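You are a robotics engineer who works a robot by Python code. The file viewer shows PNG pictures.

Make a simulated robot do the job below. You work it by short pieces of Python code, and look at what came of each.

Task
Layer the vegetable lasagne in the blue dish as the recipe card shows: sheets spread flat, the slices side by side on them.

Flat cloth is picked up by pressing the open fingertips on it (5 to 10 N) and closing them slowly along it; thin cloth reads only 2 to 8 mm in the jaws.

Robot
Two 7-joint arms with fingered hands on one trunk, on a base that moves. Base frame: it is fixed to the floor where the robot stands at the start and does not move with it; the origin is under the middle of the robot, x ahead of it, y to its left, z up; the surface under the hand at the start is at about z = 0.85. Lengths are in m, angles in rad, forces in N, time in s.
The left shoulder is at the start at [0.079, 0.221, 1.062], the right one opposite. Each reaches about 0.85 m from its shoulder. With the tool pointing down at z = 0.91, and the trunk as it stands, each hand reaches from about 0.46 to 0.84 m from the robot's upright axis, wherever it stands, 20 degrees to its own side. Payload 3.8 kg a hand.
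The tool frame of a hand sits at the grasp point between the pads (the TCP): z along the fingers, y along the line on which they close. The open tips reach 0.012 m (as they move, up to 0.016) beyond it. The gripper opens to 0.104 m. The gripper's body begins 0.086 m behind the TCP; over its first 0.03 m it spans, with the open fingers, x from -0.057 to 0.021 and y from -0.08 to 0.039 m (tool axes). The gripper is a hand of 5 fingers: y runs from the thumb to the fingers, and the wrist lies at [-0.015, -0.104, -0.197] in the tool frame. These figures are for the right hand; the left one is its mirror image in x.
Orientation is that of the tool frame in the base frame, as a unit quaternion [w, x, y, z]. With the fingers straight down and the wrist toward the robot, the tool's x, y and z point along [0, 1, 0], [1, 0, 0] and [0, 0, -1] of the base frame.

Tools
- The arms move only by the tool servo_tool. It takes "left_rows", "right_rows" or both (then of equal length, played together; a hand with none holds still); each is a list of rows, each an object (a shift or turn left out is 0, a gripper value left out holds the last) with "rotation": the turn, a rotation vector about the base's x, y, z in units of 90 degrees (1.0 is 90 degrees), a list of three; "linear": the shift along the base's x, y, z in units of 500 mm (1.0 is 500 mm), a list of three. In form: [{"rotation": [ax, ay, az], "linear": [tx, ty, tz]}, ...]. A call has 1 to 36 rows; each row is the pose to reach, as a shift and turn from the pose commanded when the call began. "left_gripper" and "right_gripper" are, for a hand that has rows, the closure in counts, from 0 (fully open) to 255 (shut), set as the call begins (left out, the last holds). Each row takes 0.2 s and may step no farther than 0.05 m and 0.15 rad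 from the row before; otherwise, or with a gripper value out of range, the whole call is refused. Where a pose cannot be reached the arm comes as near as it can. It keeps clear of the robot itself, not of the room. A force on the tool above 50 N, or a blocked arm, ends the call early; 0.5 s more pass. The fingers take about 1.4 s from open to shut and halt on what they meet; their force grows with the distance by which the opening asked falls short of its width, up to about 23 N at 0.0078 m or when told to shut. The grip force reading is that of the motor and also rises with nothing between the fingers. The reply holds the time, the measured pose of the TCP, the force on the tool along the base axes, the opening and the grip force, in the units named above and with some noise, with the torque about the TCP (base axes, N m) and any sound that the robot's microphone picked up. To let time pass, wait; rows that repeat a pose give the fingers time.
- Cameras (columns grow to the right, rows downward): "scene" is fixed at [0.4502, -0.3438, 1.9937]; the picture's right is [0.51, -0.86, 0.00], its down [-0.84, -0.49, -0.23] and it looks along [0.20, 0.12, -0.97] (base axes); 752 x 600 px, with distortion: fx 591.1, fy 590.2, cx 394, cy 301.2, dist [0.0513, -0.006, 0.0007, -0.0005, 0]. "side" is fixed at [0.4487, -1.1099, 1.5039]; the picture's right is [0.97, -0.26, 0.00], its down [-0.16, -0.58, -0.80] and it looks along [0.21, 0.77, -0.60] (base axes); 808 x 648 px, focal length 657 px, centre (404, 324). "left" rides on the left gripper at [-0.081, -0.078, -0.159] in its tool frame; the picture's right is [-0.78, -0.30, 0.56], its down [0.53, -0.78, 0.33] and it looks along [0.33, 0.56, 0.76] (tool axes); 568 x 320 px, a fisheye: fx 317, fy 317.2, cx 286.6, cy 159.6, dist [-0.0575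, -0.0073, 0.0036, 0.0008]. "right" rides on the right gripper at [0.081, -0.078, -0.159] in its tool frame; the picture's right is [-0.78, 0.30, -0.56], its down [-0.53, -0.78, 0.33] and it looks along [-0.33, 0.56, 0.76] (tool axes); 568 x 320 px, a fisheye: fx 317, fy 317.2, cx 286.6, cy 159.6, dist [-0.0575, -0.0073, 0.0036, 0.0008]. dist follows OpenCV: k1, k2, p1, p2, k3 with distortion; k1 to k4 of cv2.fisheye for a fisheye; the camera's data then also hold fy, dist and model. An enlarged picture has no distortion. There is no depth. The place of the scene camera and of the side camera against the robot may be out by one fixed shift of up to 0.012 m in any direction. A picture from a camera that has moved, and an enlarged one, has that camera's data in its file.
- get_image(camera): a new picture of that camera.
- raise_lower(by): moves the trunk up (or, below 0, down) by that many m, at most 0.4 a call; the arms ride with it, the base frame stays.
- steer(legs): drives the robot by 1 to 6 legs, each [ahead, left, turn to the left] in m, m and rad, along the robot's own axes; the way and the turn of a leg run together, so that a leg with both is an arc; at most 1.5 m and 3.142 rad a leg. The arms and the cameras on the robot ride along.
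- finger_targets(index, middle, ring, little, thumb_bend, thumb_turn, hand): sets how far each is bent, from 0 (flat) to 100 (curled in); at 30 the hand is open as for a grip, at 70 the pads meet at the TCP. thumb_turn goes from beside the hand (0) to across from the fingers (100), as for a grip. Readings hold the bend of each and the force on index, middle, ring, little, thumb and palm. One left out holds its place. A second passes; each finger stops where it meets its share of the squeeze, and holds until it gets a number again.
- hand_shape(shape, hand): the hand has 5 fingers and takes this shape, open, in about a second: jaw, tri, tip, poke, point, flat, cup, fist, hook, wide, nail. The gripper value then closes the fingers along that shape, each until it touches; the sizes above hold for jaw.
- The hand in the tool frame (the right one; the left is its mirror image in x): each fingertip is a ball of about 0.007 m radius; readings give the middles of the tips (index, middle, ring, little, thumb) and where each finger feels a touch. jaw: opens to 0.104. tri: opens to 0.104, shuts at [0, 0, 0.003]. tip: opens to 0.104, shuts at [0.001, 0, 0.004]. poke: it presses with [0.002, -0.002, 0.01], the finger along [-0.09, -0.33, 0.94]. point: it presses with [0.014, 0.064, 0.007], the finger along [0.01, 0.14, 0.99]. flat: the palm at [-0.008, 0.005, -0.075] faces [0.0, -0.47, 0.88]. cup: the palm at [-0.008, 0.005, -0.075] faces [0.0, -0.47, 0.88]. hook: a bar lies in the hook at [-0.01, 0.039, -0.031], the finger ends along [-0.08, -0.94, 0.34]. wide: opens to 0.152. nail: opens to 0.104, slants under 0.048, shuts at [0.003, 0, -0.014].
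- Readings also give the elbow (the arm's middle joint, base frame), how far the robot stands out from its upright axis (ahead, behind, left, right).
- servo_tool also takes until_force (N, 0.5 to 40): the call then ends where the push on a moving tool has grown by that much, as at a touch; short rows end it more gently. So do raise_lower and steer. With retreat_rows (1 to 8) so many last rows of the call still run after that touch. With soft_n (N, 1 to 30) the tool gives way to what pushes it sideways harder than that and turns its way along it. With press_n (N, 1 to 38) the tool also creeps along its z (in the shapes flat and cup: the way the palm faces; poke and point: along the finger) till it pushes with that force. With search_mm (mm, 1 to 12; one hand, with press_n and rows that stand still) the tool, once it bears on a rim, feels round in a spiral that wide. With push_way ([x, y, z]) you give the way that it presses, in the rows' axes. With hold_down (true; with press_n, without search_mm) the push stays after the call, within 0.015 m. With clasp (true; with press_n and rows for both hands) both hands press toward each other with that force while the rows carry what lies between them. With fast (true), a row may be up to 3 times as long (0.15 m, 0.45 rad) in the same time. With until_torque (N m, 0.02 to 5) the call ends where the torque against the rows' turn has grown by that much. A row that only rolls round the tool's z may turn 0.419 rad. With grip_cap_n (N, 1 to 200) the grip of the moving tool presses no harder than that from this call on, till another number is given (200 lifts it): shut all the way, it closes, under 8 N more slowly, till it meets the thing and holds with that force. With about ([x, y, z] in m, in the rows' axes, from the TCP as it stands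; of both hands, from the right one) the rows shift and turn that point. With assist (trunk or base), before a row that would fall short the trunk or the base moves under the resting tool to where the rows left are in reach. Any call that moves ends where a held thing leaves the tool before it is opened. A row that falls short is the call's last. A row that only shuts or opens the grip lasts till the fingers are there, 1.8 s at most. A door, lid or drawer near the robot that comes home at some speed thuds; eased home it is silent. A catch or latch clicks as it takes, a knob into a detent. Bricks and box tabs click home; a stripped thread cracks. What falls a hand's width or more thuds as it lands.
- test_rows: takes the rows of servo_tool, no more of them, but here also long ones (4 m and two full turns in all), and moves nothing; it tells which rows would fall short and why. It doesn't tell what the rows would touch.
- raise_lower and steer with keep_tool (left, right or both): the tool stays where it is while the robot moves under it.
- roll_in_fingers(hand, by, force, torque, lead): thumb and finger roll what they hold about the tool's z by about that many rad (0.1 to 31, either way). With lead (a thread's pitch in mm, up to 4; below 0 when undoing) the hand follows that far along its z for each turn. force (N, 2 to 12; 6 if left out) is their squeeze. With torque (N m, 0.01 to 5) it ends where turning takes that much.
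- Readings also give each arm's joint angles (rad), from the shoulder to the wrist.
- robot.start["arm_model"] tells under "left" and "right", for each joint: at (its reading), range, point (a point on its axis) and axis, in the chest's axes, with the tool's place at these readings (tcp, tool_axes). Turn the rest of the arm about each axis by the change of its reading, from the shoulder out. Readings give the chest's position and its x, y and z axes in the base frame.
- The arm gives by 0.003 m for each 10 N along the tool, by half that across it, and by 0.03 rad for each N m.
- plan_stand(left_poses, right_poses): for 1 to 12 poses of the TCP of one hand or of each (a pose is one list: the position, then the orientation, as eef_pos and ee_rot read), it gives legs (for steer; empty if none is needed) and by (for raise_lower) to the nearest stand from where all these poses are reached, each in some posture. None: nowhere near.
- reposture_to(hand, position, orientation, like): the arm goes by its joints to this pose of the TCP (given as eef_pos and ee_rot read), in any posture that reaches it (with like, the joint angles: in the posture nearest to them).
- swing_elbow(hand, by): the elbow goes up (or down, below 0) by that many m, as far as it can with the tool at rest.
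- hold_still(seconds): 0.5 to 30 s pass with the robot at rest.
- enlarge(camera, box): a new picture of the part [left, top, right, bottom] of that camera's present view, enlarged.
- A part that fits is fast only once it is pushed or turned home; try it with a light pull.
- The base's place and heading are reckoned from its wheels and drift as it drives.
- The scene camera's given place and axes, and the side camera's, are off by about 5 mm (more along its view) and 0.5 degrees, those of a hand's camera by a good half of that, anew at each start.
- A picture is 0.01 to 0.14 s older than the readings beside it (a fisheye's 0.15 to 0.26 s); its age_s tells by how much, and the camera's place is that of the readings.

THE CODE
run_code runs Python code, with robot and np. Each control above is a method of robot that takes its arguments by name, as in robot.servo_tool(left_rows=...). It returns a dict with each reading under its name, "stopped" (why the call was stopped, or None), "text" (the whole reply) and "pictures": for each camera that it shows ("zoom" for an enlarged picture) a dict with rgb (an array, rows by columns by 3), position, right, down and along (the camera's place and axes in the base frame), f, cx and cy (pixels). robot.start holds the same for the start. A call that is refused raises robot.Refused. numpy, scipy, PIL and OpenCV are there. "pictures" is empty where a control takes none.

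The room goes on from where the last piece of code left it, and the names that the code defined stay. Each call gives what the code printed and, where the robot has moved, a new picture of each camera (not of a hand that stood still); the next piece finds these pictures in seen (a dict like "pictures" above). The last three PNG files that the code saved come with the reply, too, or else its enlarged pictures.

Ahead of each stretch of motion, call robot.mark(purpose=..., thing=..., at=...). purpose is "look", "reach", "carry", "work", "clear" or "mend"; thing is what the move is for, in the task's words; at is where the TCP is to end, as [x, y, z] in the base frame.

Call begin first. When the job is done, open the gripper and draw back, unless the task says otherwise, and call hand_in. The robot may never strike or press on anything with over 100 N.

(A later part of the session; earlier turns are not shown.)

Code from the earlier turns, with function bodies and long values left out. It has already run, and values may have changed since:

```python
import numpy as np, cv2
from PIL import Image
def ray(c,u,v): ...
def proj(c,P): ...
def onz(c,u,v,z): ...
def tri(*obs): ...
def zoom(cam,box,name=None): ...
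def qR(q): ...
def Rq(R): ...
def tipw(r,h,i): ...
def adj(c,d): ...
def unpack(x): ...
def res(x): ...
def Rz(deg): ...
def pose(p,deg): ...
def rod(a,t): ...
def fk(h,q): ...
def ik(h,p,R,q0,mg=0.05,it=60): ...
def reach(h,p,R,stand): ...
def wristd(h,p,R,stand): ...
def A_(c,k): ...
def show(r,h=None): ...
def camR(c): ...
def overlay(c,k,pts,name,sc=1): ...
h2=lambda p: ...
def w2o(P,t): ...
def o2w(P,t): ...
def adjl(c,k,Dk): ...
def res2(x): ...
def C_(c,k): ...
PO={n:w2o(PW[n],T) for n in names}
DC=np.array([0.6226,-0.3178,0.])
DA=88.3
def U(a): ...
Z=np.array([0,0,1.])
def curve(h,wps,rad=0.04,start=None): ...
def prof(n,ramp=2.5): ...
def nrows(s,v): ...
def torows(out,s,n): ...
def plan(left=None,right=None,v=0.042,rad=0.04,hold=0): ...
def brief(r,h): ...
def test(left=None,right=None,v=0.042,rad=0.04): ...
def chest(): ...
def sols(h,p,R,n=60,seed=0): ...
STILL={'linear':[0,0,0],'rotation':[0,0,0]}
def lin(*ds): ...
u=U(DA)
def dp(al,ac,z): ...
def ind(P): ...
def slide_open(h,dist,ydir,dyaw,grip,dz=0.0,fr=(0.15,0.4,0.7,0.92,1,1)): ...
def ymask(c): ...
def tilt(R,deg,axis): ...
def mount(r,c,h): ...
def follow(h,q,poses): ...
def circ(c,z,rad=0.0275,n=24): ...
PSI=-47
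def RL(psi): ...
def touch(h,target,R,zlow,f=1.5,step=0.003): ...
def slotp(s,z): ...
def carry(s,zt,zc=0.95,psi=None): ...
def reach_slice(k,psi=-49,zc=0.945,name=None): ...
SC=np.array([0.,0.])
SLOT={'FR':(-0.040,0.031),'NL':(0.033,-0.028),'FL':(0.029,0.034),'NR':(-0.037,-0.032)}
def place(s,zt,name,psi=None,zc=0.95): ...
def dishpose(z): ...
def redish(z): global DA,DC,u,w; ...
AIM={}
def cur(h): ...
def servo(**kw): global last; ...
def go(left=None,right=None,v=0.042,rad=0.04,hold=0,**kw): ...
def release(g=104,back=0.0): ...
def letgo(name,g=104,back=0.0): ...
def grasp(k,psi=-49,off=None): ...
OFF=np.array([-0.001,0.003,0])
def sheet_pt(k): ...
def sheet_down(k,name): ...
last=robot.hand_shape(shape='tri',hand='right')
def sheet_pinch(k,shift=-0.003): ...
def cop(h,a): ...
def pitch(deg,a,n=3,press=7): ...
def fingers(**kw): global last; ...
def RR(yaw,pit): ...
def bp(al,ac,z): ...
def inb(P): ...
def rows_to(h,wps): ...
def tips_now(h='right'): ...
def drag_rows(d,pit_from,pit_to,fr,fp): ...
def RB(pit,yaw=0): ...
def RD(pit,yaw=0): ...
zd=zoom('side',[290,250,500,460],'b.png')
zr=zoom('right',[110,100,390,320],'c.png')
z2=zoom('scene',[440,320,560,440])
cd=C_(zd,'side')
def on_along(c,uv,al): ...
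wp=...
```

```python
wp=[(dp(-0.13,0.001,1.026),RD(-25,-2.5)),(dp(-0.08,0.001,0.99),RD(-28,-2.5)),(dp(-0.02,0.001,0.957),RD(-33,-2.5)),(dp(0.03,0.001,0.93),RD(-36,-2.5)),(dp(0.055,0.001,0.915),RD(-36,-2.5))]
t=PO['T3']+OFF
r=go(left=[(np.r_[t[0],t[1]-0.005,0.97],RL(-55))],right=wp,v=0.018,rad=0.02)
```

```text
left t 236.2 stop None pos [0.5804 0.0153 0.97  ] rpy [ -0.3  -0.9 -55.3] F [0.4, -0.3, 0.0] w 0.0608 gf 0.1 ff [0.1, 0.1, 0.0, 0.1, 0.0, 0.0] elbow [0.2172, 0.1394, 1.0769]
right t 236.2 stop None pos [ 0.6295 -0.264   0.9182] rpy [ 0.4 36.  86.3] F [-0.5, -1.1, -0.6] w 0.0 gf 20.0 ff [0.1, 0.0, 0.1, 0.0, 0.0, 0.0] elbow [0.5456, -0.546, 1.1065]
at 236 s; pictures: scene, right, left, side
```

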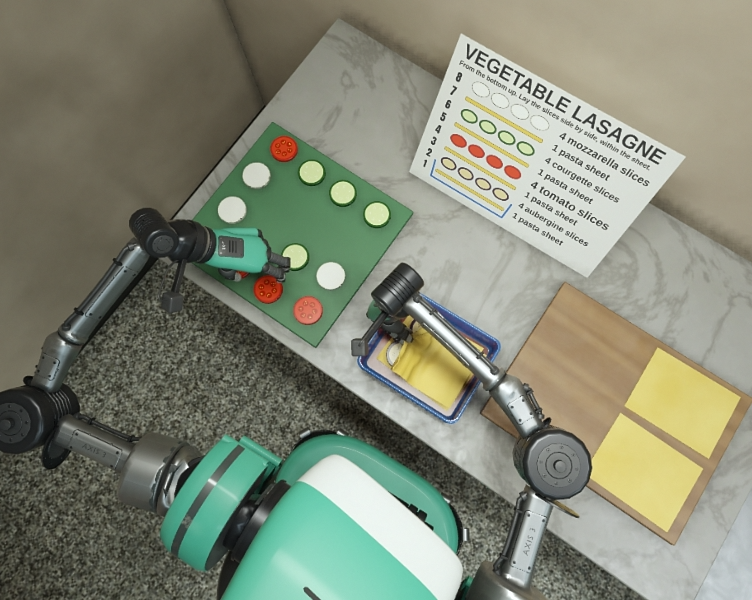

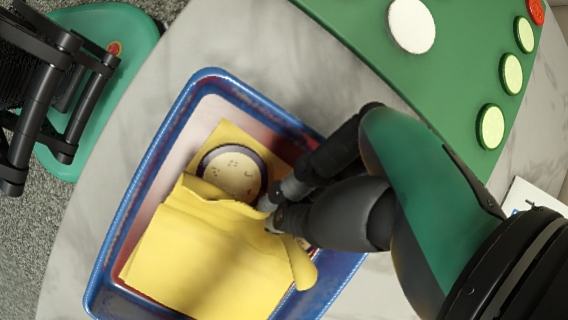

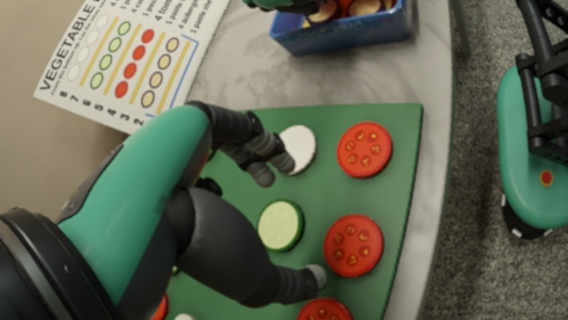

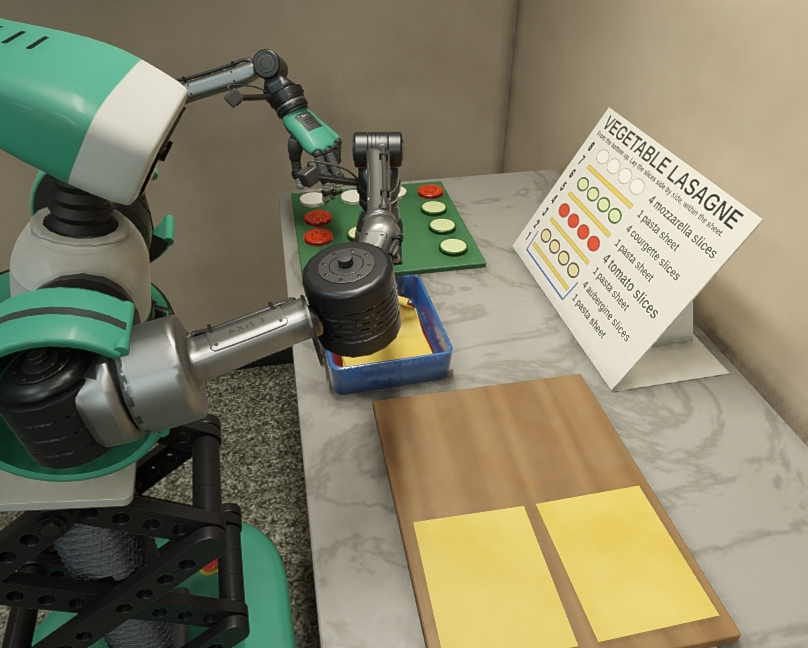

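```python
zs=zoom('scene',[340,270,520,440],'b.png');zr=zoom('right',[90,90,400,320],'c.png')
lf=robot.get_image(camera='left')['pictures']['left'];print(proj(C_(lf,'left'),[dp(a,b,0.89) for a in(-0.1,0.1) for b in (-0.085,0.085)]))
zd=zoom('side',[300,260,470,400],'a.png')
```

```text
[[397.5441 -67.3228]
 [304.4286 -42.5726]
 [401.0512  16.6109]
 [276.0827  41.1062]]
at 236 s; pictures: b.png, c.png, a.png
```

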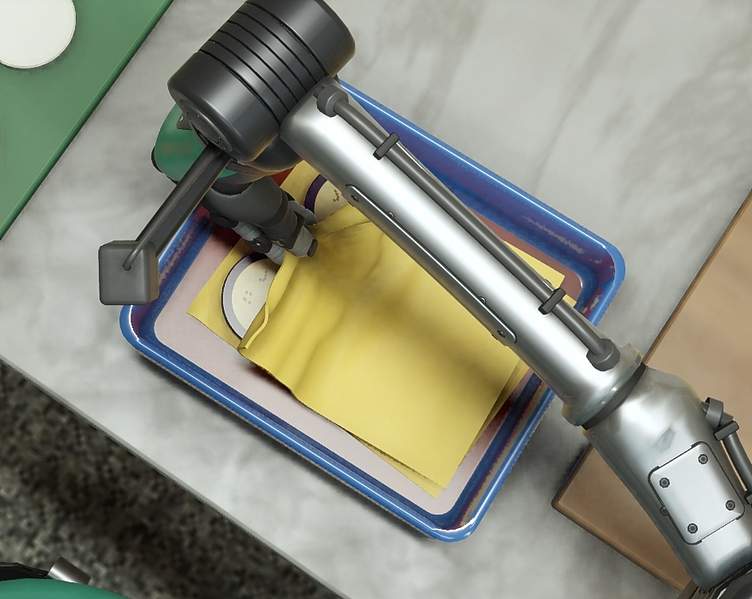

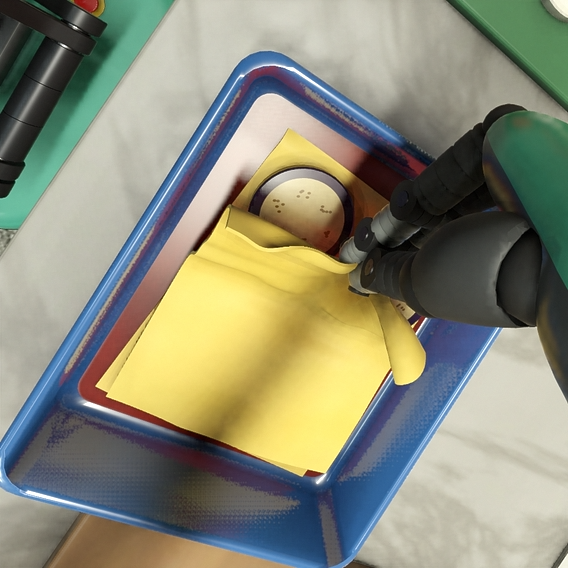

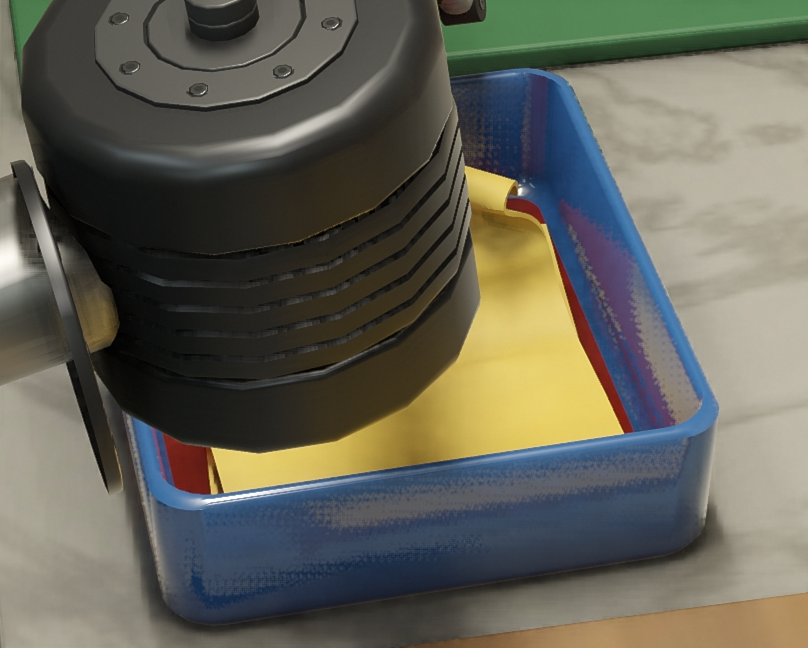

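```python
cs,cd,cr=C_(zs,'scene'),C_(zd,'side'),C_(zr,'right')
for n,o in dict(nb=[(cs,443,489),(cr,106,396)],ntop=[(cs,237,348),(cr,227,206)],ncrease=[(cs,295,393),(cr,193,252)],ftop=[(cd,515,183),(cr,424,365)],fedge=[(cd,507,211),(cr,397,384)]).items():
    P,e=tri(*o);print(n,ind(P).round(4),e)
print('free edge far',ind(onz(cr,326,472,0.868)),ind(onz(cr,220,437,0.868)))
print([ind(x).round(4) for x in tips_now()[[0,1,4]]],last['right_joint angles'])
```

```text
nb [-0.083  -0.0619  0.8597] [0.0012, 0.0012]
ntop [ 0.0461 -0.0637  0.9137] [0.0003, 0.0003]
ncrease [ 0.01   -0.0632  0.8749] [0.0001, 0.0001]
ftop [0.0239 0.052  0.9162] [0.0005, 0.0005]
fedge [0.0096 0.0457 0.9153] [0.0003, 0.0003]
free edge far [-0.0772  0.0698  0.868 ] [-0.0781  0.0013  0.868 ]
[array([ 0.0552, -0.009 ,  0.912 ]), array([0.0537, 0.01  , 0.911 ]), array([0.0494, 0.0001, 0.915 ])] [1.936, -0.054, -1.511, 1.297, 1.688, -1.639, -0.145]
at 236 s; pictures: scene, side
```

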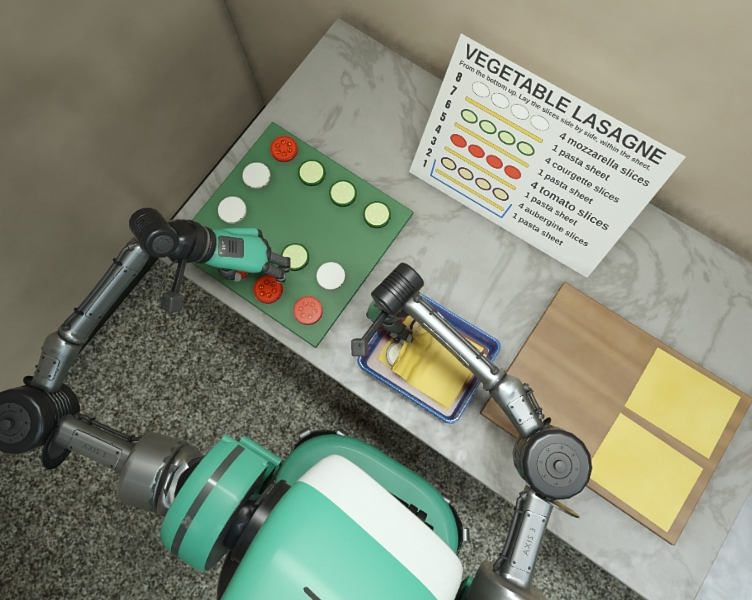

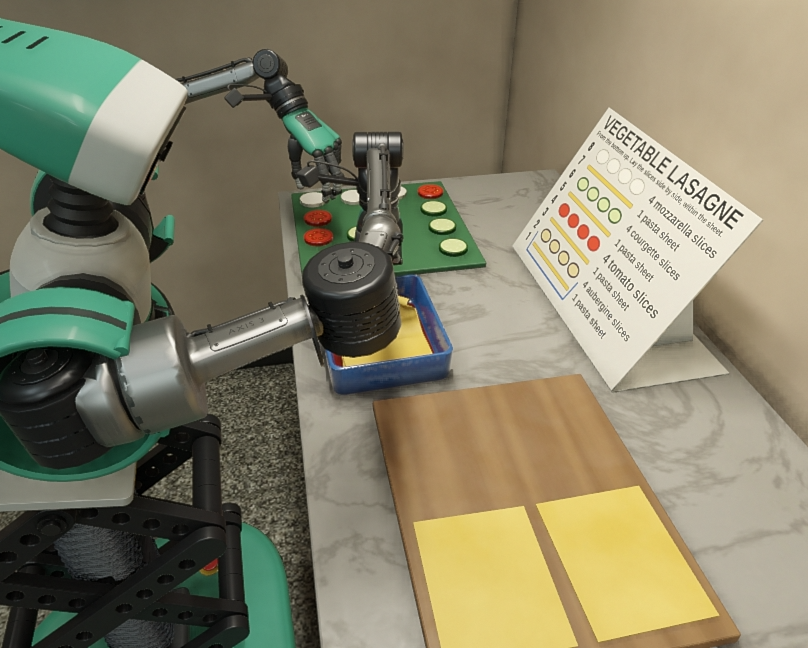

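```python
def in_tool(c,uv,h,xt):
    p,R=np.array(last[h+'_eef_pos']),qR(last[h+'_ee_rot']);o,d=ray(c,*uv);o=R.inv().apply(o-p);d=R.inv().apply(d);return (o+d*(xt-o[0])/d[0]).round(4)
zr2=zoom('right',[240,90,400,250],'a.png');zl2=zoom('left',[170,80,330,240],'b.png')
print(in_tool(cr,(365,241),'right',0.019),in_tool(cr,(403,200),'right',0.02),in_tool(cr,(500,120),'right',0.016))
```

```text
[ 0.019  -0.0054 -0.0241] [ 0.02    0.0055 -0.0442] [ 0.016   0.0256 -0.0813]
at 236 s; pictures: a.png, b.png
```

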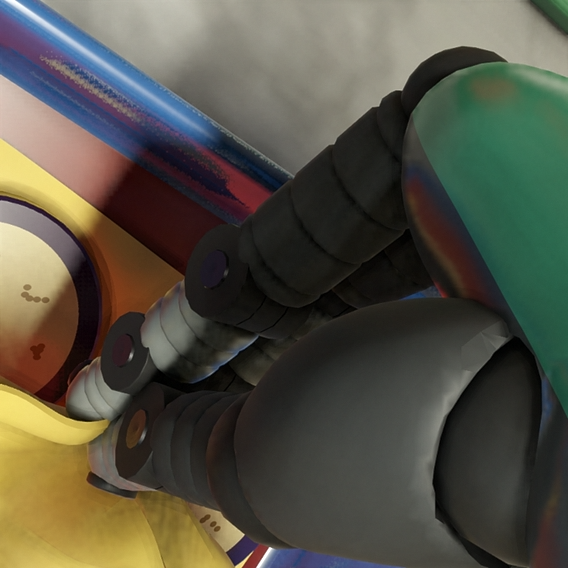

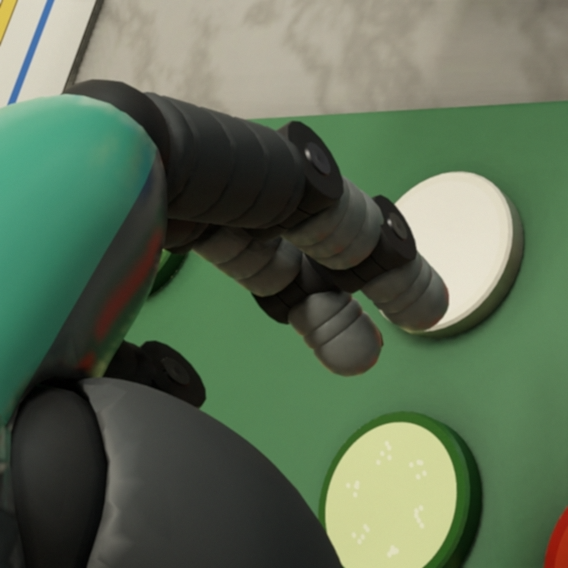

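```python
r=go(right=[(dp(0.062,0.001,0.911),RD(-35,-2.5)),(dp(0.067,0.001,0.906),RD(-33,-2.5))],v=0.006,rad=0.005)
robot.mark(purpose='clear',thing='second pasta sheet',at=[float(x) for x in dp(0.085,0.001,0.935)])
a0=AIM['right']
r=fingers(index=68,middle=68,thumb_bend=52);AIM['right']=a0
r=go(right=[(dp(0.083,0.001,0.918),RD(-33,-2.5)),(dp(0.088,0.001,0.935),RD(-25,-2.5))],v=0.01,rad=0.008)
```

```text
right t 237.6 stop None pos [ 0.6303 -0.2512  0.9075] rpy [ 0.1 33.4 86. ] F [0.5, -1.1, 3.7] w 0.0 gf 19.9 ff [0.0, 3.7, 0.0, 0.1, 0.1, 0.0] elbow [0.5492, -0.5443, 1.1025]
right t 238.9 stop None pos [ 0.6309 -0.2528  0.9092] rpy [-0.1 32.8 86.3] F [2.5, -4.8, 6.8] w 0.027 gf 3.8 ff [0.0, 8.6, 0.0, 0.0, 0.1, 0.0] elbow [0.5525, -0.546, 1.1013]
[[0.0061, 0.0101, 0.0046], [-0.0091, 0.0047, 0.008], [-0.0252, -0.0052, -0.0659], [-0.0369, -0.0051, -0.0701], [-0.0046, -0.0293, 0.0027]] [0.25, -0.1, -0.15] [67.0, 69.0, 100.0, 100.0, 58.0, 100.0]
right t 241.1 stop None pos [ 0.6297 -0.2289  0.9384] rpy [ 0.1 25.  86.1] F [-1.0, 0.0, 0.5] w 0.027 gf 0.1 ff [0.0, 0.1, 0.1, 0.1, 0.1, 0.0] elbow [0.5472, -0.5533, 1.1202]
at 241 s; pictures: scene, right, side
```

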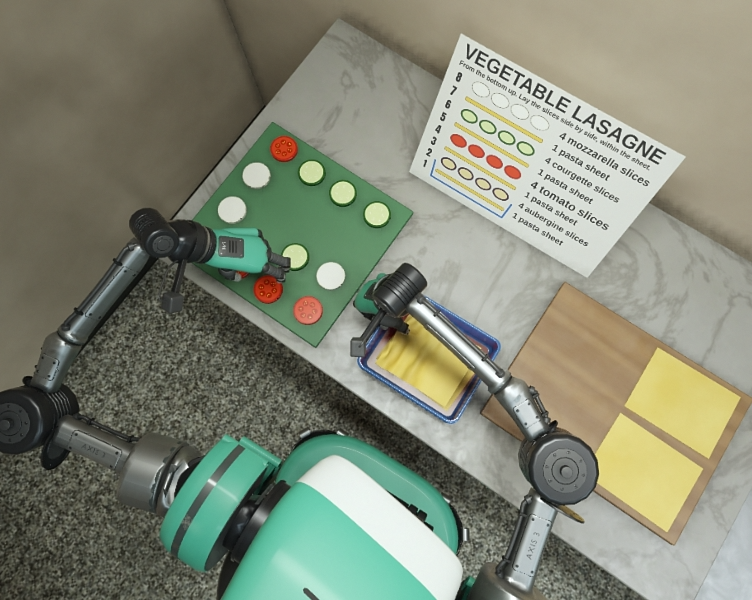

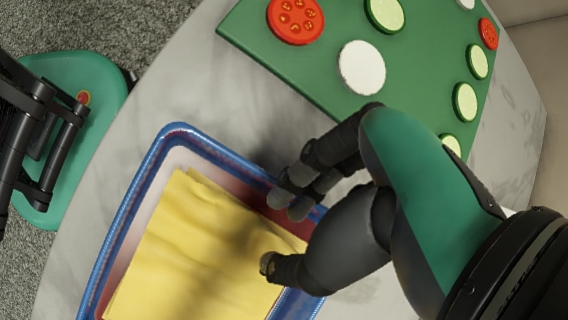

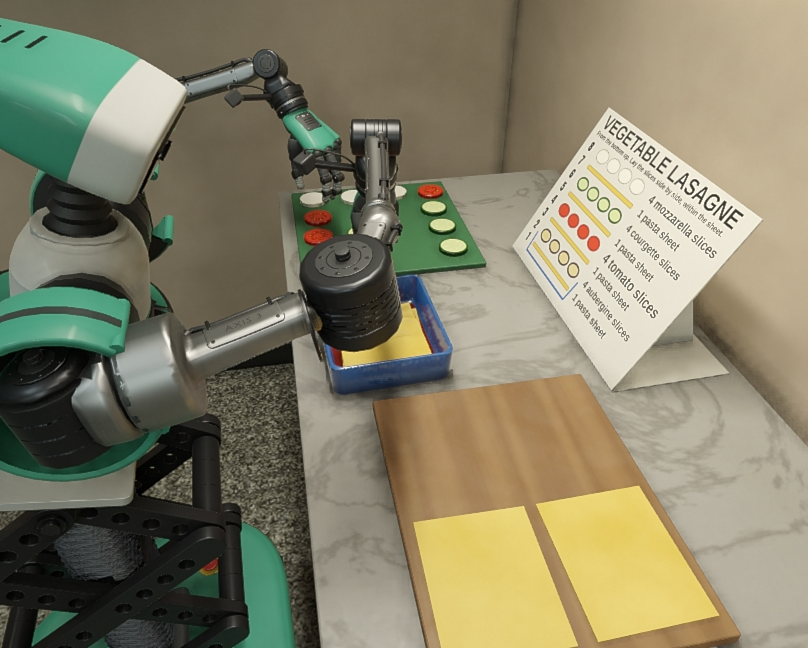

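```python
zs=zoom('scene',[340,270,520,440],'b.png');zr=zoom('right',[90,90,400,320],'c.png');zd=zoom('side',[300,260,470,400],'a.png')
```

```text
at 241 s; pictures: b.png, c.png, a.png
```

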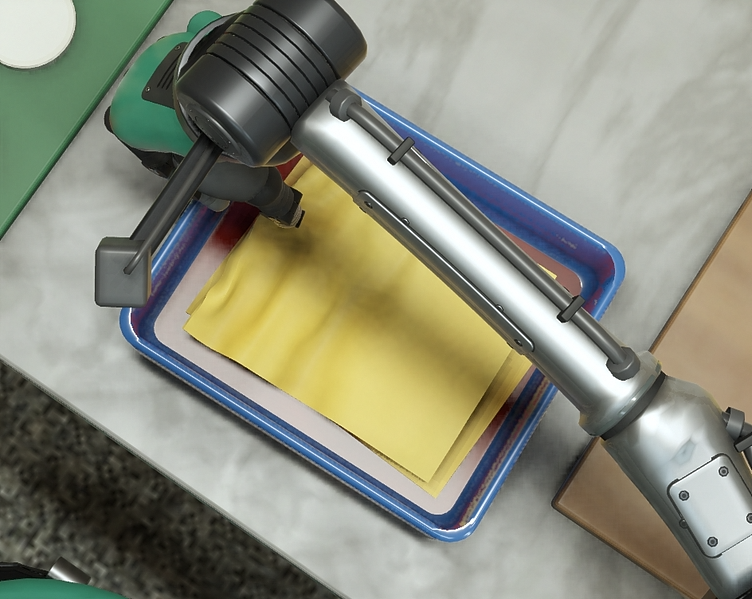

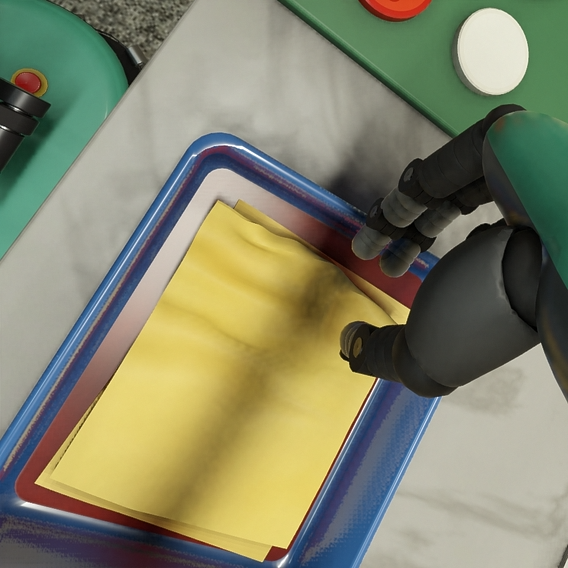

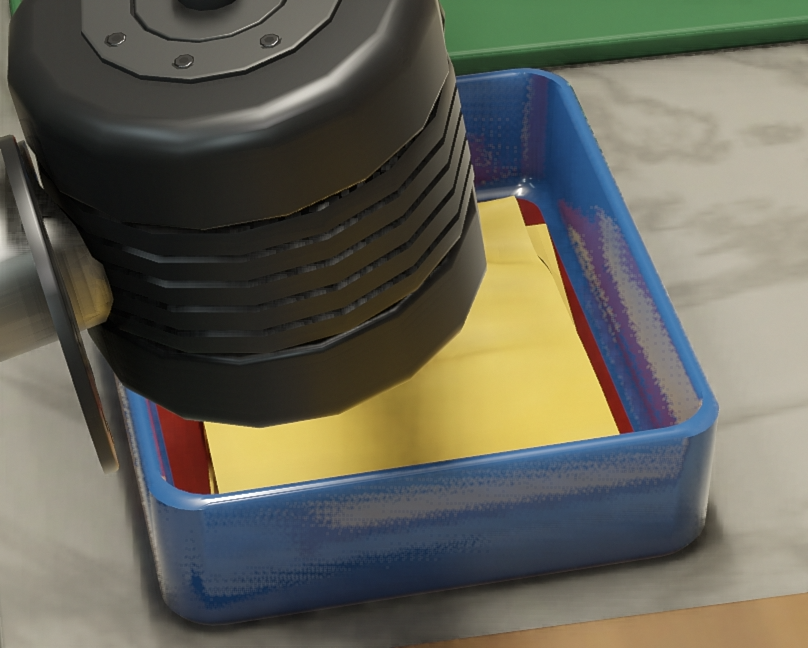

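```python
t=PO['T3']+OFF
robot.mark(purpose='reach',thing='tomato slice',at=[float(t[0]),float(t[1]),0.874])
wr=[(dp(0.07,0.005,0.975),RD(-20,-2.5)),(dp(-0.08,0.08,0.985),RD(-12,-2)),(bp(-0.22,0.012,0.95),RB(-10,0.9)),(bp(-0.252,0.012,0.915),RB(-10,0.9))]
wl=[(np.r_[t[:2],0.935],RL(-53)),(np.r_[t[:2],0.886],RL(-53))]
r=go(left=wl,right=wr,v=0.042,rad=0.04,right_gripper=188)
zs=zoom('scene',[340,270,520,440],'b.png');zd=zoom('side',[300,260,470,400],'a.png');zl=zoom('left',[200,100,380,310],'c.png')
redish(zs)
```

```text
left t 244.9 stop None pos [0.5811 0.0222 0.8851] rpy [ -0.1  -0.7 -53.6] F [-0.3, 0.2, -0.1] w 0.0608 gf 0.1 ff [0.0, 0.1, 0.0, 0.0, 0.0, 0.0] elbow [0.2003, 0.1361, 1.0766]
right t 244.9 stop None pos [ 0.7945 -0.7204  0.9122] rpy [-0.  10.2 87.2] F [-0.5, 0.1, 0.2] w 0.0264 gf 0.1 ff [0.0, 0.0, 0.1, 0.0, 0.0, 0.0] elbow [0.4809, -0.7845, 1.0708]
dish [ 0.6266 -0.3184  0.    ] 88.6 (213.9652557373047, 179.55233764648438)
at 245 s; pictures: scene, right, left, side, b.png, a.png, c.png
```

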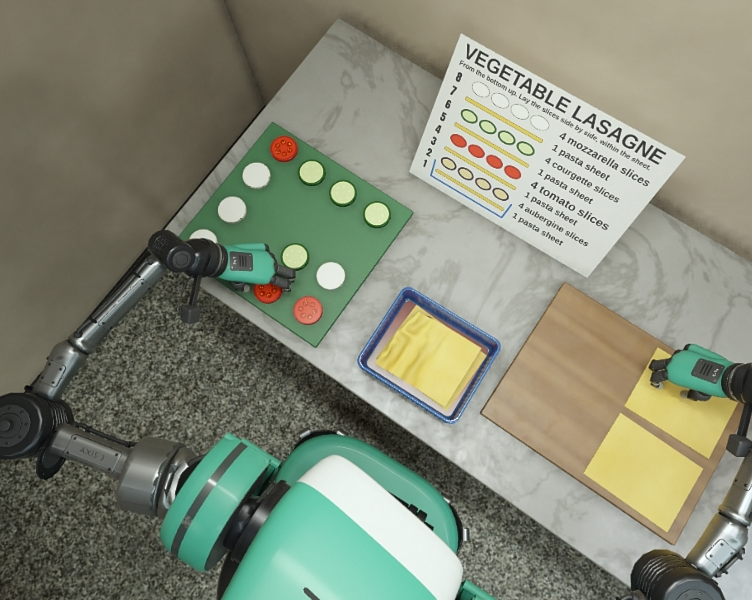

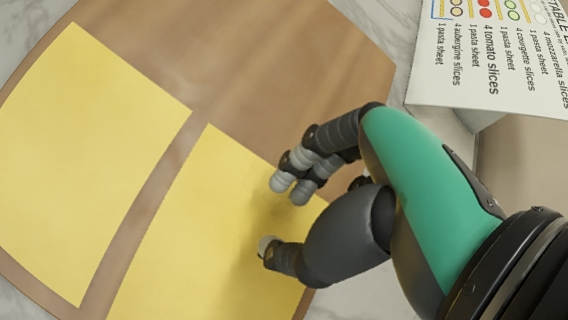

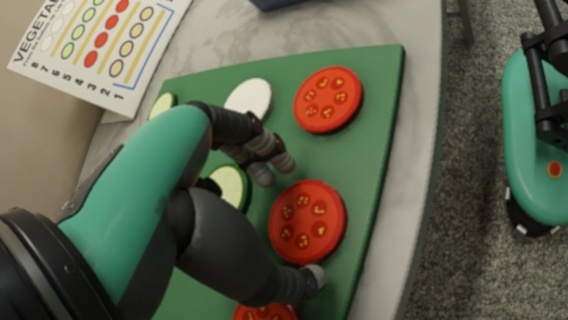

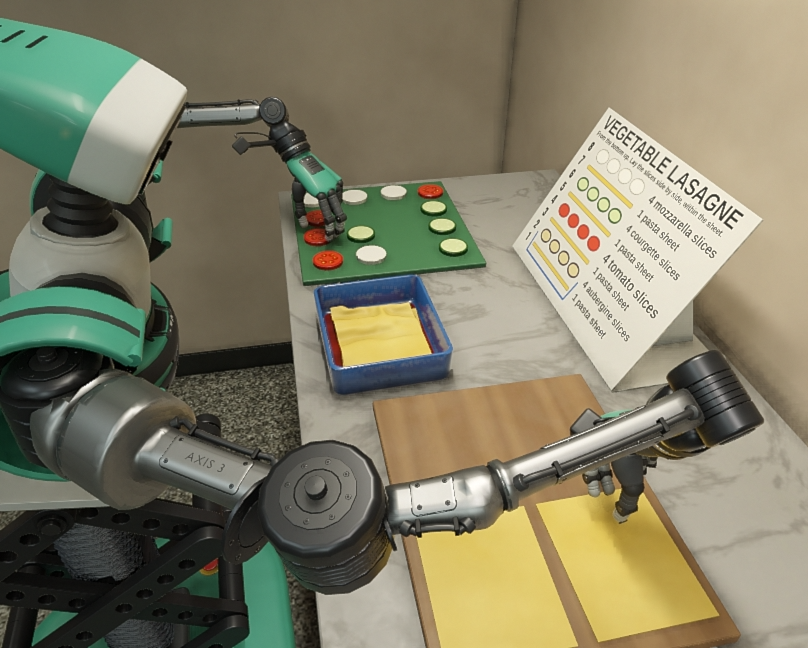

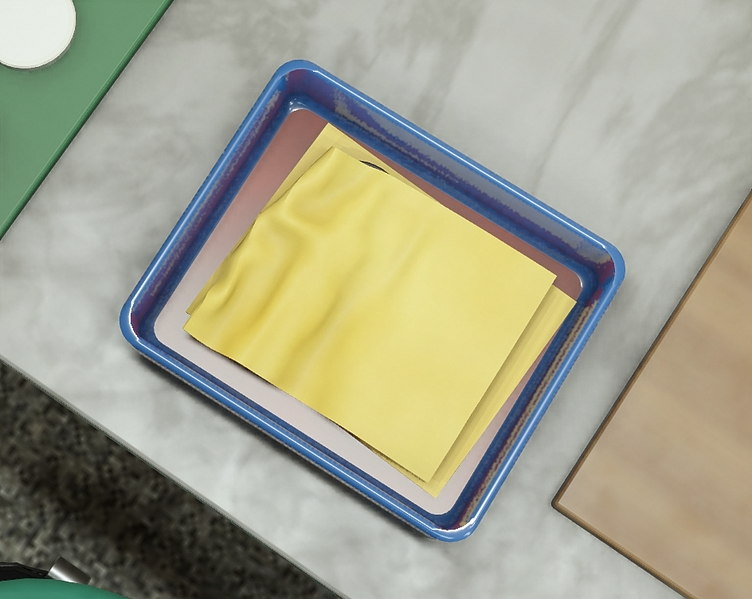

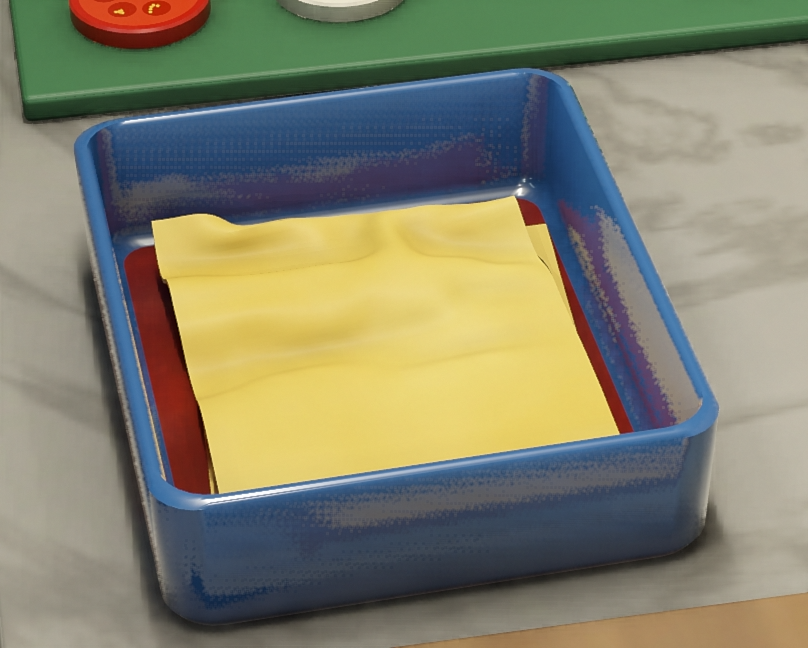

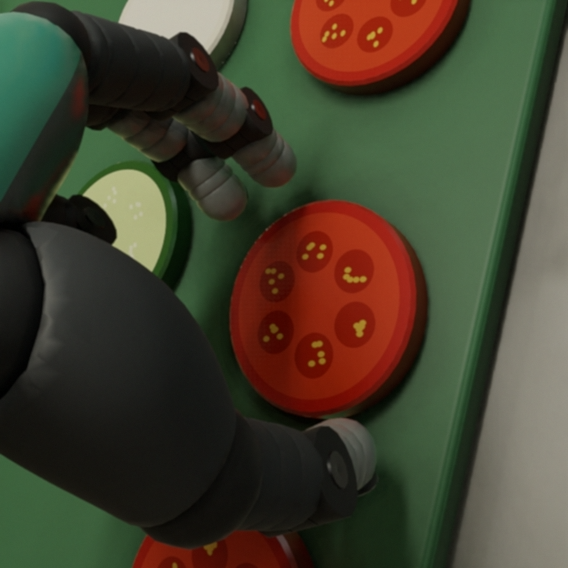

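```python
cs,cd,cl=C_(zs,'scene'),C_(zd,'side'),C_(zl,'left')
for n,o in dict(NL=[(cs,183,328),(cd,153,221)],FL=[(cs,333,147),(cd,514,196)],b=[(cs,213,282),(cd,210,214)]).items():
    P,e=tri(*o);print(n,ind(P).round(4),e)
for uv in [(557,276),(427,483),(245,235),(285,185),(300,397),(400,178)]: print(ind(onz(cs,*uv,0.868)).round(4))
print('T3',onz(cl,322,307,0.871),PO['T3'],cur('left')[0])
print(SC,SLOT,PSI)
```

```text
NL [ 0.0783 -0.0658  0.8813] [0.0005, 0.0005]
FL [0.0621 0.0603 0.8828] [0.0006, 0.0006]
b [ 0.078  -0.0411  0.8816] [0.0041, 0.0041]
[-0.0766  0.0663  0.868 ]
[-0.0739 -0.0657  0.868 ]
[ 0.0783 -0.0043  0.868 ]
[0.0745 0.0308 0.868 ]
[ 0.0068 -0.0629  0.868 ]
[0.0233 0.0675 0.868 ]
T3 [0.5788 0.0191 0.871 ] [0.5811 0.0164 0.8742] [0.5801 0.0194 0.886 ]
[0. 0.] {'FR': (-0.04, 0.031), 'NL': (0.033, -0.028), 'FL': (0.027, 0.036), 'NR': (-0.038, -0.032)} -47
at 245 s; pictures: none, as the robot has not moved
```

```python
SLOT={'FR':(-0.036,0.031),'NR':(-0.035,-0.031),'NL':(0.037,-0.030),'FL':(0.031,0.031)}
r=grasp('T3',-53)
r=place('FR',0.8795,'tomato slice',psi=-58,zc=0.955)
zl=zoom('left',[190,80,420,310],'c.png')
```

```text
left t 246.5 stop stopped in row 5 (left hand): the force on the tool changed by as much as was asked; the commanded pose now lies on the row's line, as far along as the tool got pos [0.5814 0.0204 0.874 ] rpy [ -0.2  -0.7 -53.6] F [0.3, 0.5, 1.1] w 0.0608 gf 0.1 ff [0.0, 0.0, 0.0, 0.0, 1.1, 0.0] elbow [0.2022, 0.1401, 1.0779]
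left t 247.8 stop None pos [0.5817 0.0205 0.8737] rpy [ -0.2  -0.7 -53.6] F [-0.1, -0.2, 1.9] w 0.0472 gf 5.7 ff [2.3, 1.7, 0.0, 0.0, 6.2, 0.0] elbow [0.2048, 0.1397, 1.0772]
[[-0.0083, 0.0301, 0.0037], [0.0088, 0.0291, 0.0042], [0.0245, -0.0068, -0.059], [0.036, -0.0071, -0.0649], [-0.0006, -0.0327, 0.0033]]
left t 251.3 stop None pos [ 0.656  -0.3543  0.8881] rpy [  0.2  -0.3 -57.8] F [0.2, 0.9, -0.9] w 0.0403 gf 5.8 ff [2.4, 2.0, 0.1, 0.0, 4.9, 0.1] elbow [0.4838, 0.0437, 1.0619]
left t 252.9 stop stopped in row 5 (left hand): the force on the tool changed by as much as was asked; the commanded pose now lies on the row's line, as far along as the tool got pos [ 0.657  -0.3553  0.8795] rpy [  0.   -0.4 -57.8] F [0.0, 0.0, 1.9] w 0.04 gf 6.1 ff [3.7, 1.9, 0.0, 0.0, 4.8, 0.0] elbow [0.4834, 0.0429, 1.0536]
at 253 s; pictures: scene, left, side, c.png
```

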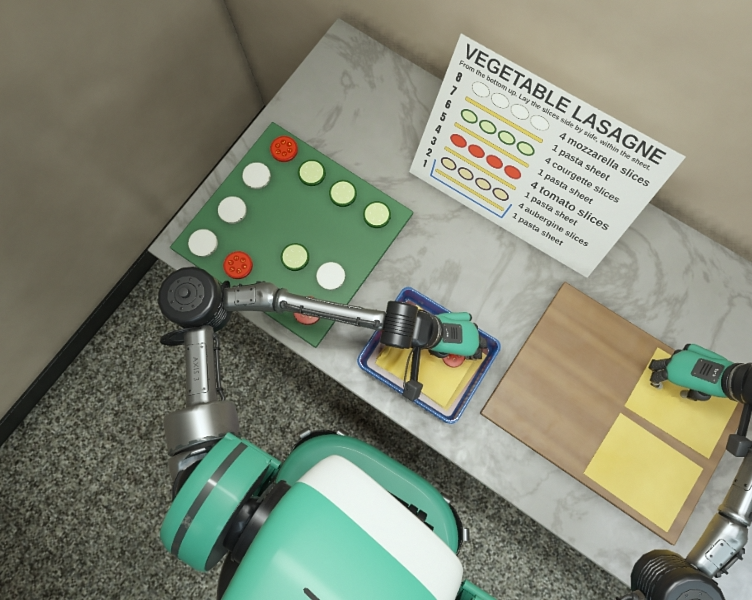

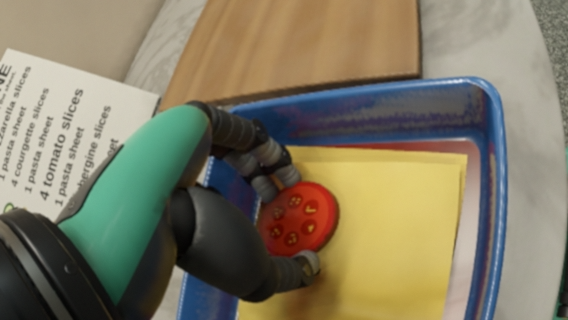

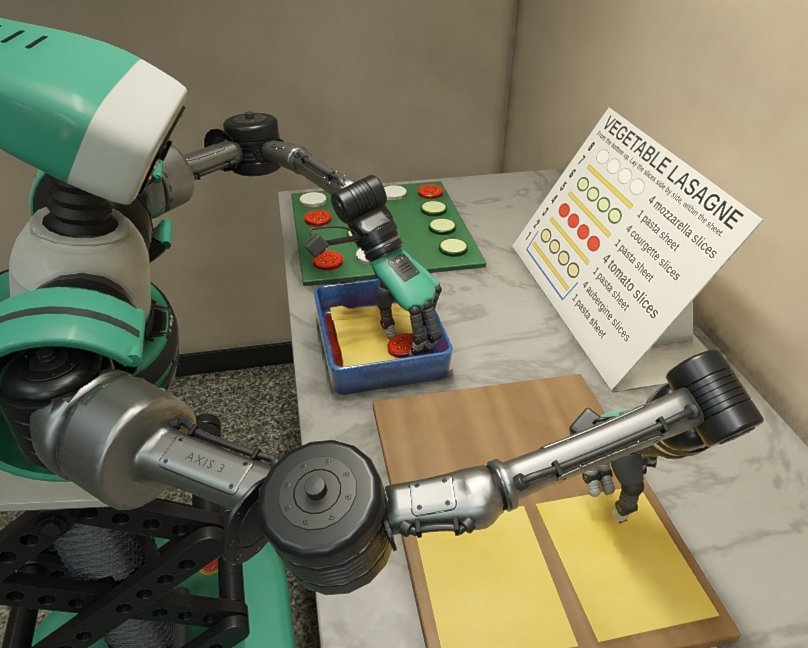

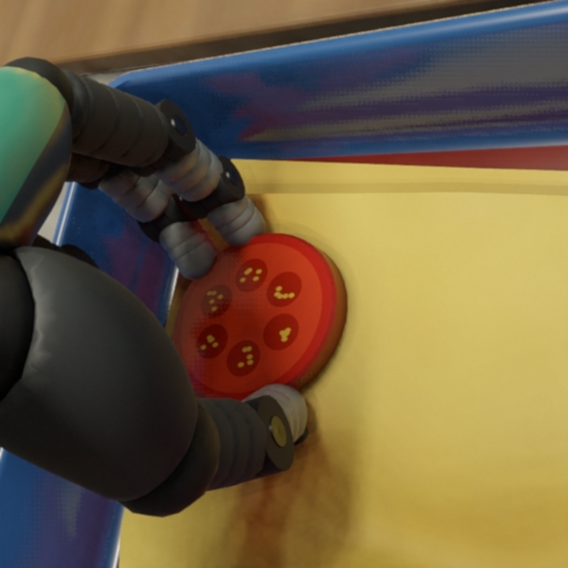

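```python
print(last['left_fingertips'],last.get('left_touch'),last['left_bend'])
cl=C_(zl,'left'); overlay(zl,'left',circ(slotp('FR',0),0.876),'a.png')
```

```text
[[-0.0097, 0.0262, 0.0042], [0.0095, 0.0252, 0.0026], [0.0252, -0.0044, -0.0654], [0.0368, -0.0052, -0.0706], [-0.0004, -0.0289, 0.0036]] [[-0.0079, 0.0212, 0.0046], [0.0073, 0.0201, 0.0043], None, None, [0.0, -0.0224, 0.003]] [56.0, 57.0, 100.0, 100.0, 55.0, 100.0]
at 253 s; pictures: a.png
```

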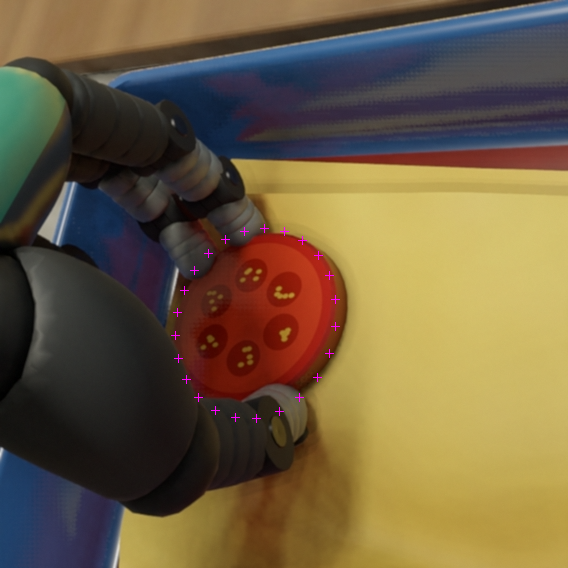

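```python
def grasp(k,psi=-49,off=None,cap=3.5):
    t=PO[k]+(OFF if off is None else off);p,Rc=cur('left');d=np.r_[(t-p)[:2],0];rv=(RL(psi)*Rc.inv()).as_rotvec()/(np.pi/2)
    zs=[z for z in (0.881,0.877,0.8745,0.8725,0.8705) if z<p[2]-0.001]
    rows=[{'linear':[float(x) for x in (d-Z*(p[2]-z))/0.5],'rotation':[float(x) for x in rv]} for z in zs]
    r=servo(left_rows=rows,until_force=1.5)
    assert 0.871<r['left_eef_pos'][2]<0.8768,'height'
    r=servo(left_rows=[STILL],left_gripper=255,grip_cap_n=cap);print(r['left_fingertips'])
    assert 0.043<r['left_grip_width']<0.058,'width'
    return r
def place(s,zt,name,psi=None,zc=0.95):
    psi=PSI if psi is None else psi
    robot.mark(purpose='carry',thing=name,at=[float(x) for x in slotp(s,zt)])
    r=carry(s,zt,zc,psi)
    assert r['stopped'] is None and r['left_grip_width']>0.036
    return touch('left',slotp(s,0),RL(psi),zt-0.005)
r=letgo('tomato slice',back=0.002)
r=reach_slice('T4',-53,0.955,'tomato slice')
zs=zoom('scene',[340,270,520,440],'b.png');zl=zoom('left',[200,100,380,310],'c.png')
```

```text
left t 254.2 stop None pos [ 0.6542 -0.355   0.8853] rpy [  0.2  -0.3 -57.8] F [0.3, -0.9, -0.3] w 0.0618 gf 0.1 ff [0.0, 0.1, 0.1, 0.0, 0.1, 0.0] elbow [0.4792, 0.0435, 1.0549]
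left t 257.2 stop None pos [ 0.586  -0.068   0.8859] rpy [ -0.1  -0.4 -52.9] F [-0.3, 0.3, -0.4] w 0.0618 gf 0.2 ff [0.0, 0.0, 0.1, 0.1, 0.1, 0.0] elbow [0.2244, 0.143, 1.0763]
at 257 s; pictures: scene, left, side, b.png, c.png
```

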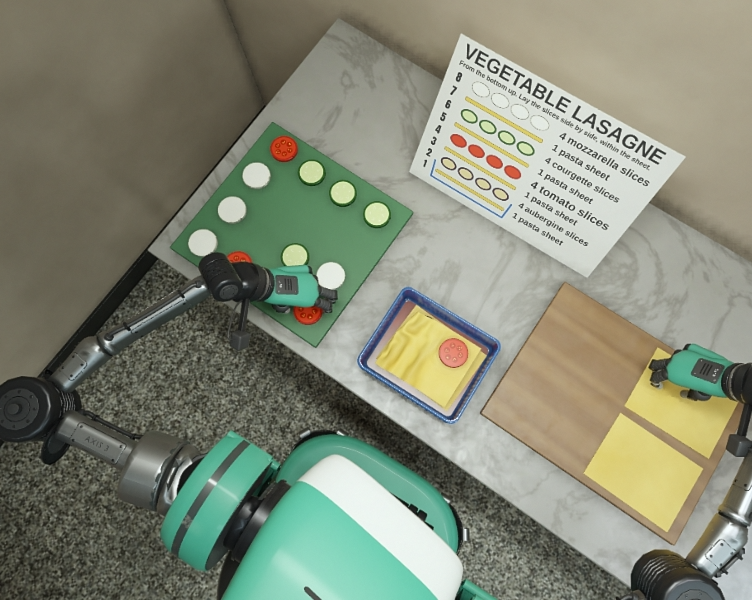

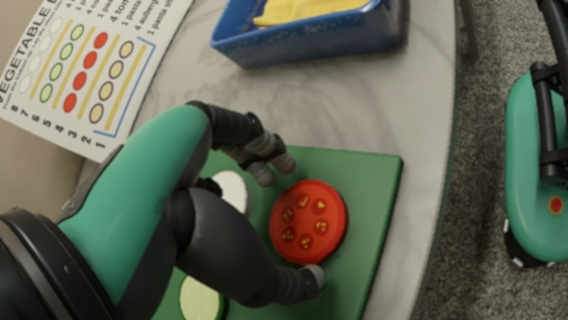

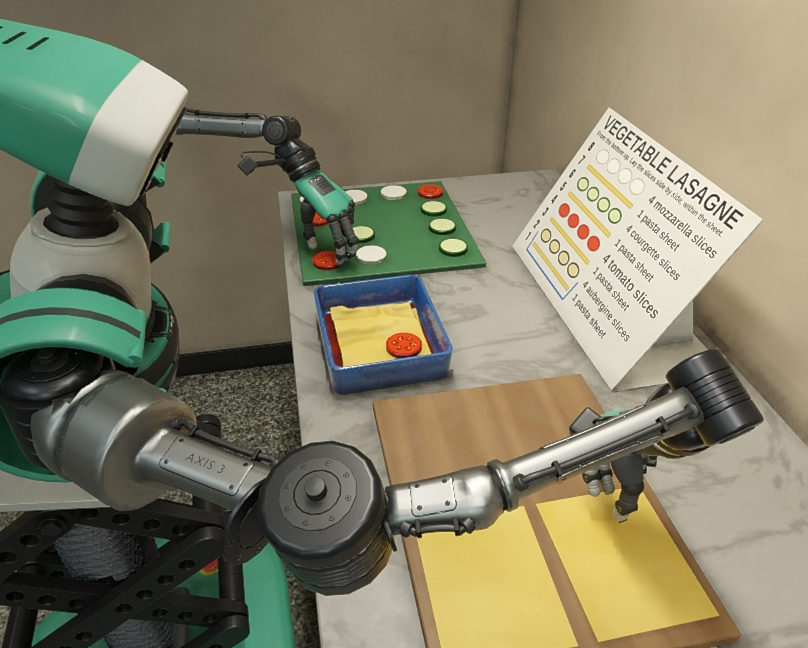

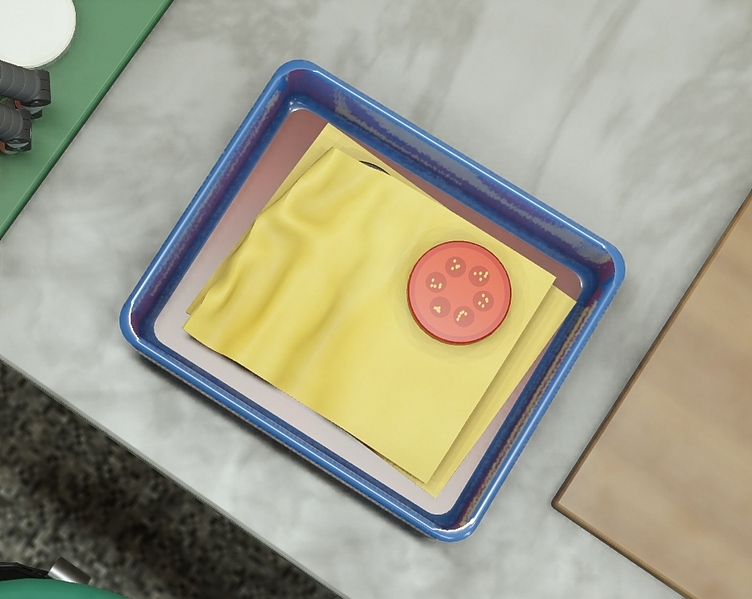

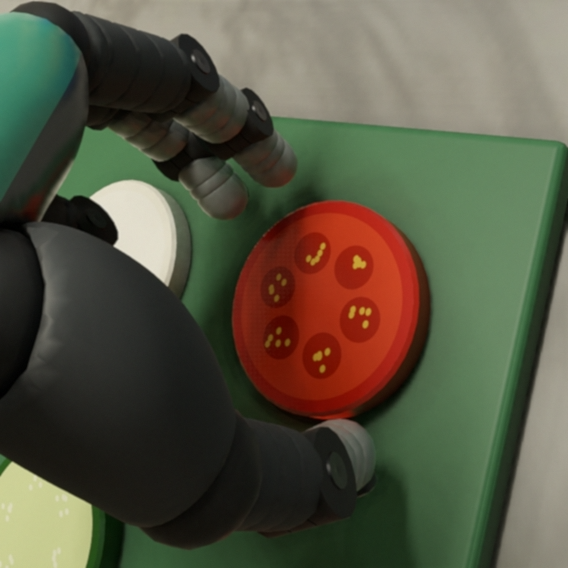

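```python
print(ind(onz(C_(zs,'scene'),459,292,0.876)))
r=grasp('T4',-53)
r=place('NL',0.8805,'tomato slice',psi=-55,zc=0.955)
zl=zoom('left',[190,80,420,310],'c.png');print(last['left_fingertips'])
```

```text
[-0.0361  0.0292  0.876 ]
left t 258.7 stop stopped in row 5 (left hand): the force on the tool changed by as much as was asked; the commanded pose now lies on the row's line, as far along as the tool got pos [ 0.5866 -0.0693  0.8738] rpy [ -0.1  -0.4 -52.9] F [0.3, -0.3, 1.1] w 0.0613 gf 0.1 ff [0.0, 0.3, 0.0, 0.0, 0.9, 0.0] elbow [0.2315, 0.1412, 1.0793]
left t 259.4 stop None pos [ 0.5862 -0.0691  0.874 ] rpy [ -0.1  -0.4 -53. ] F [0.2, -0.1, 1.5] w 0.0495 gf 2.6 ff [1.2, 0.9, 0.1, 0.1, 3.2, 0.1] elbow [0.2253, 0.1431, 1.0764]
[[-0.0095, 0.0312, 0.004], [0.0088, 0.0298, 0.0039], [0.0243, -0.0071, -0.0549], [0.0362, -0.0089, -0.0621], [-0.0009, -0.0347, 0.0027]]
left t 262.1 stop None pos [ 0.5969 -0.2825  0.8868] rpy [ -0.1  -0.2 -54.7] F [0.4, -0.5, -0.1] w 0.0458 gf 3.5 ff [1.2, 0.8, 0.0, 0.0, 2.2, 0.0] elbow [0.4051, 0.1059, 1.0552]
left t 263.6 stop stopped in row 5 (left hand): the force on the tool changed by as much as was asked; the commanded pose now lies on the row's line, as far along as the tool got pos [ 0.596  -0.282   0.8799] rpy [ -0.1  -0.2 -54.7] F [-0.2, -1.0, 0.8] w 0.0452 gf 3.7 ff [1.3, 1.1, 0.1, 0.0, 2.0, 0.0] elbow [0.4062, 0.1089, 1.0508]
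[[-0.0094, 0.0291, 0.0041], [0.0092, 0.0281, 0.003], [0.0256, -0.0068, -0.0614], [0.0372, -0.0071, -0.0665], [-0.0004, -0.0309, 0.0034]]
at 264 s; pictures: scene, left, side, c.png
```

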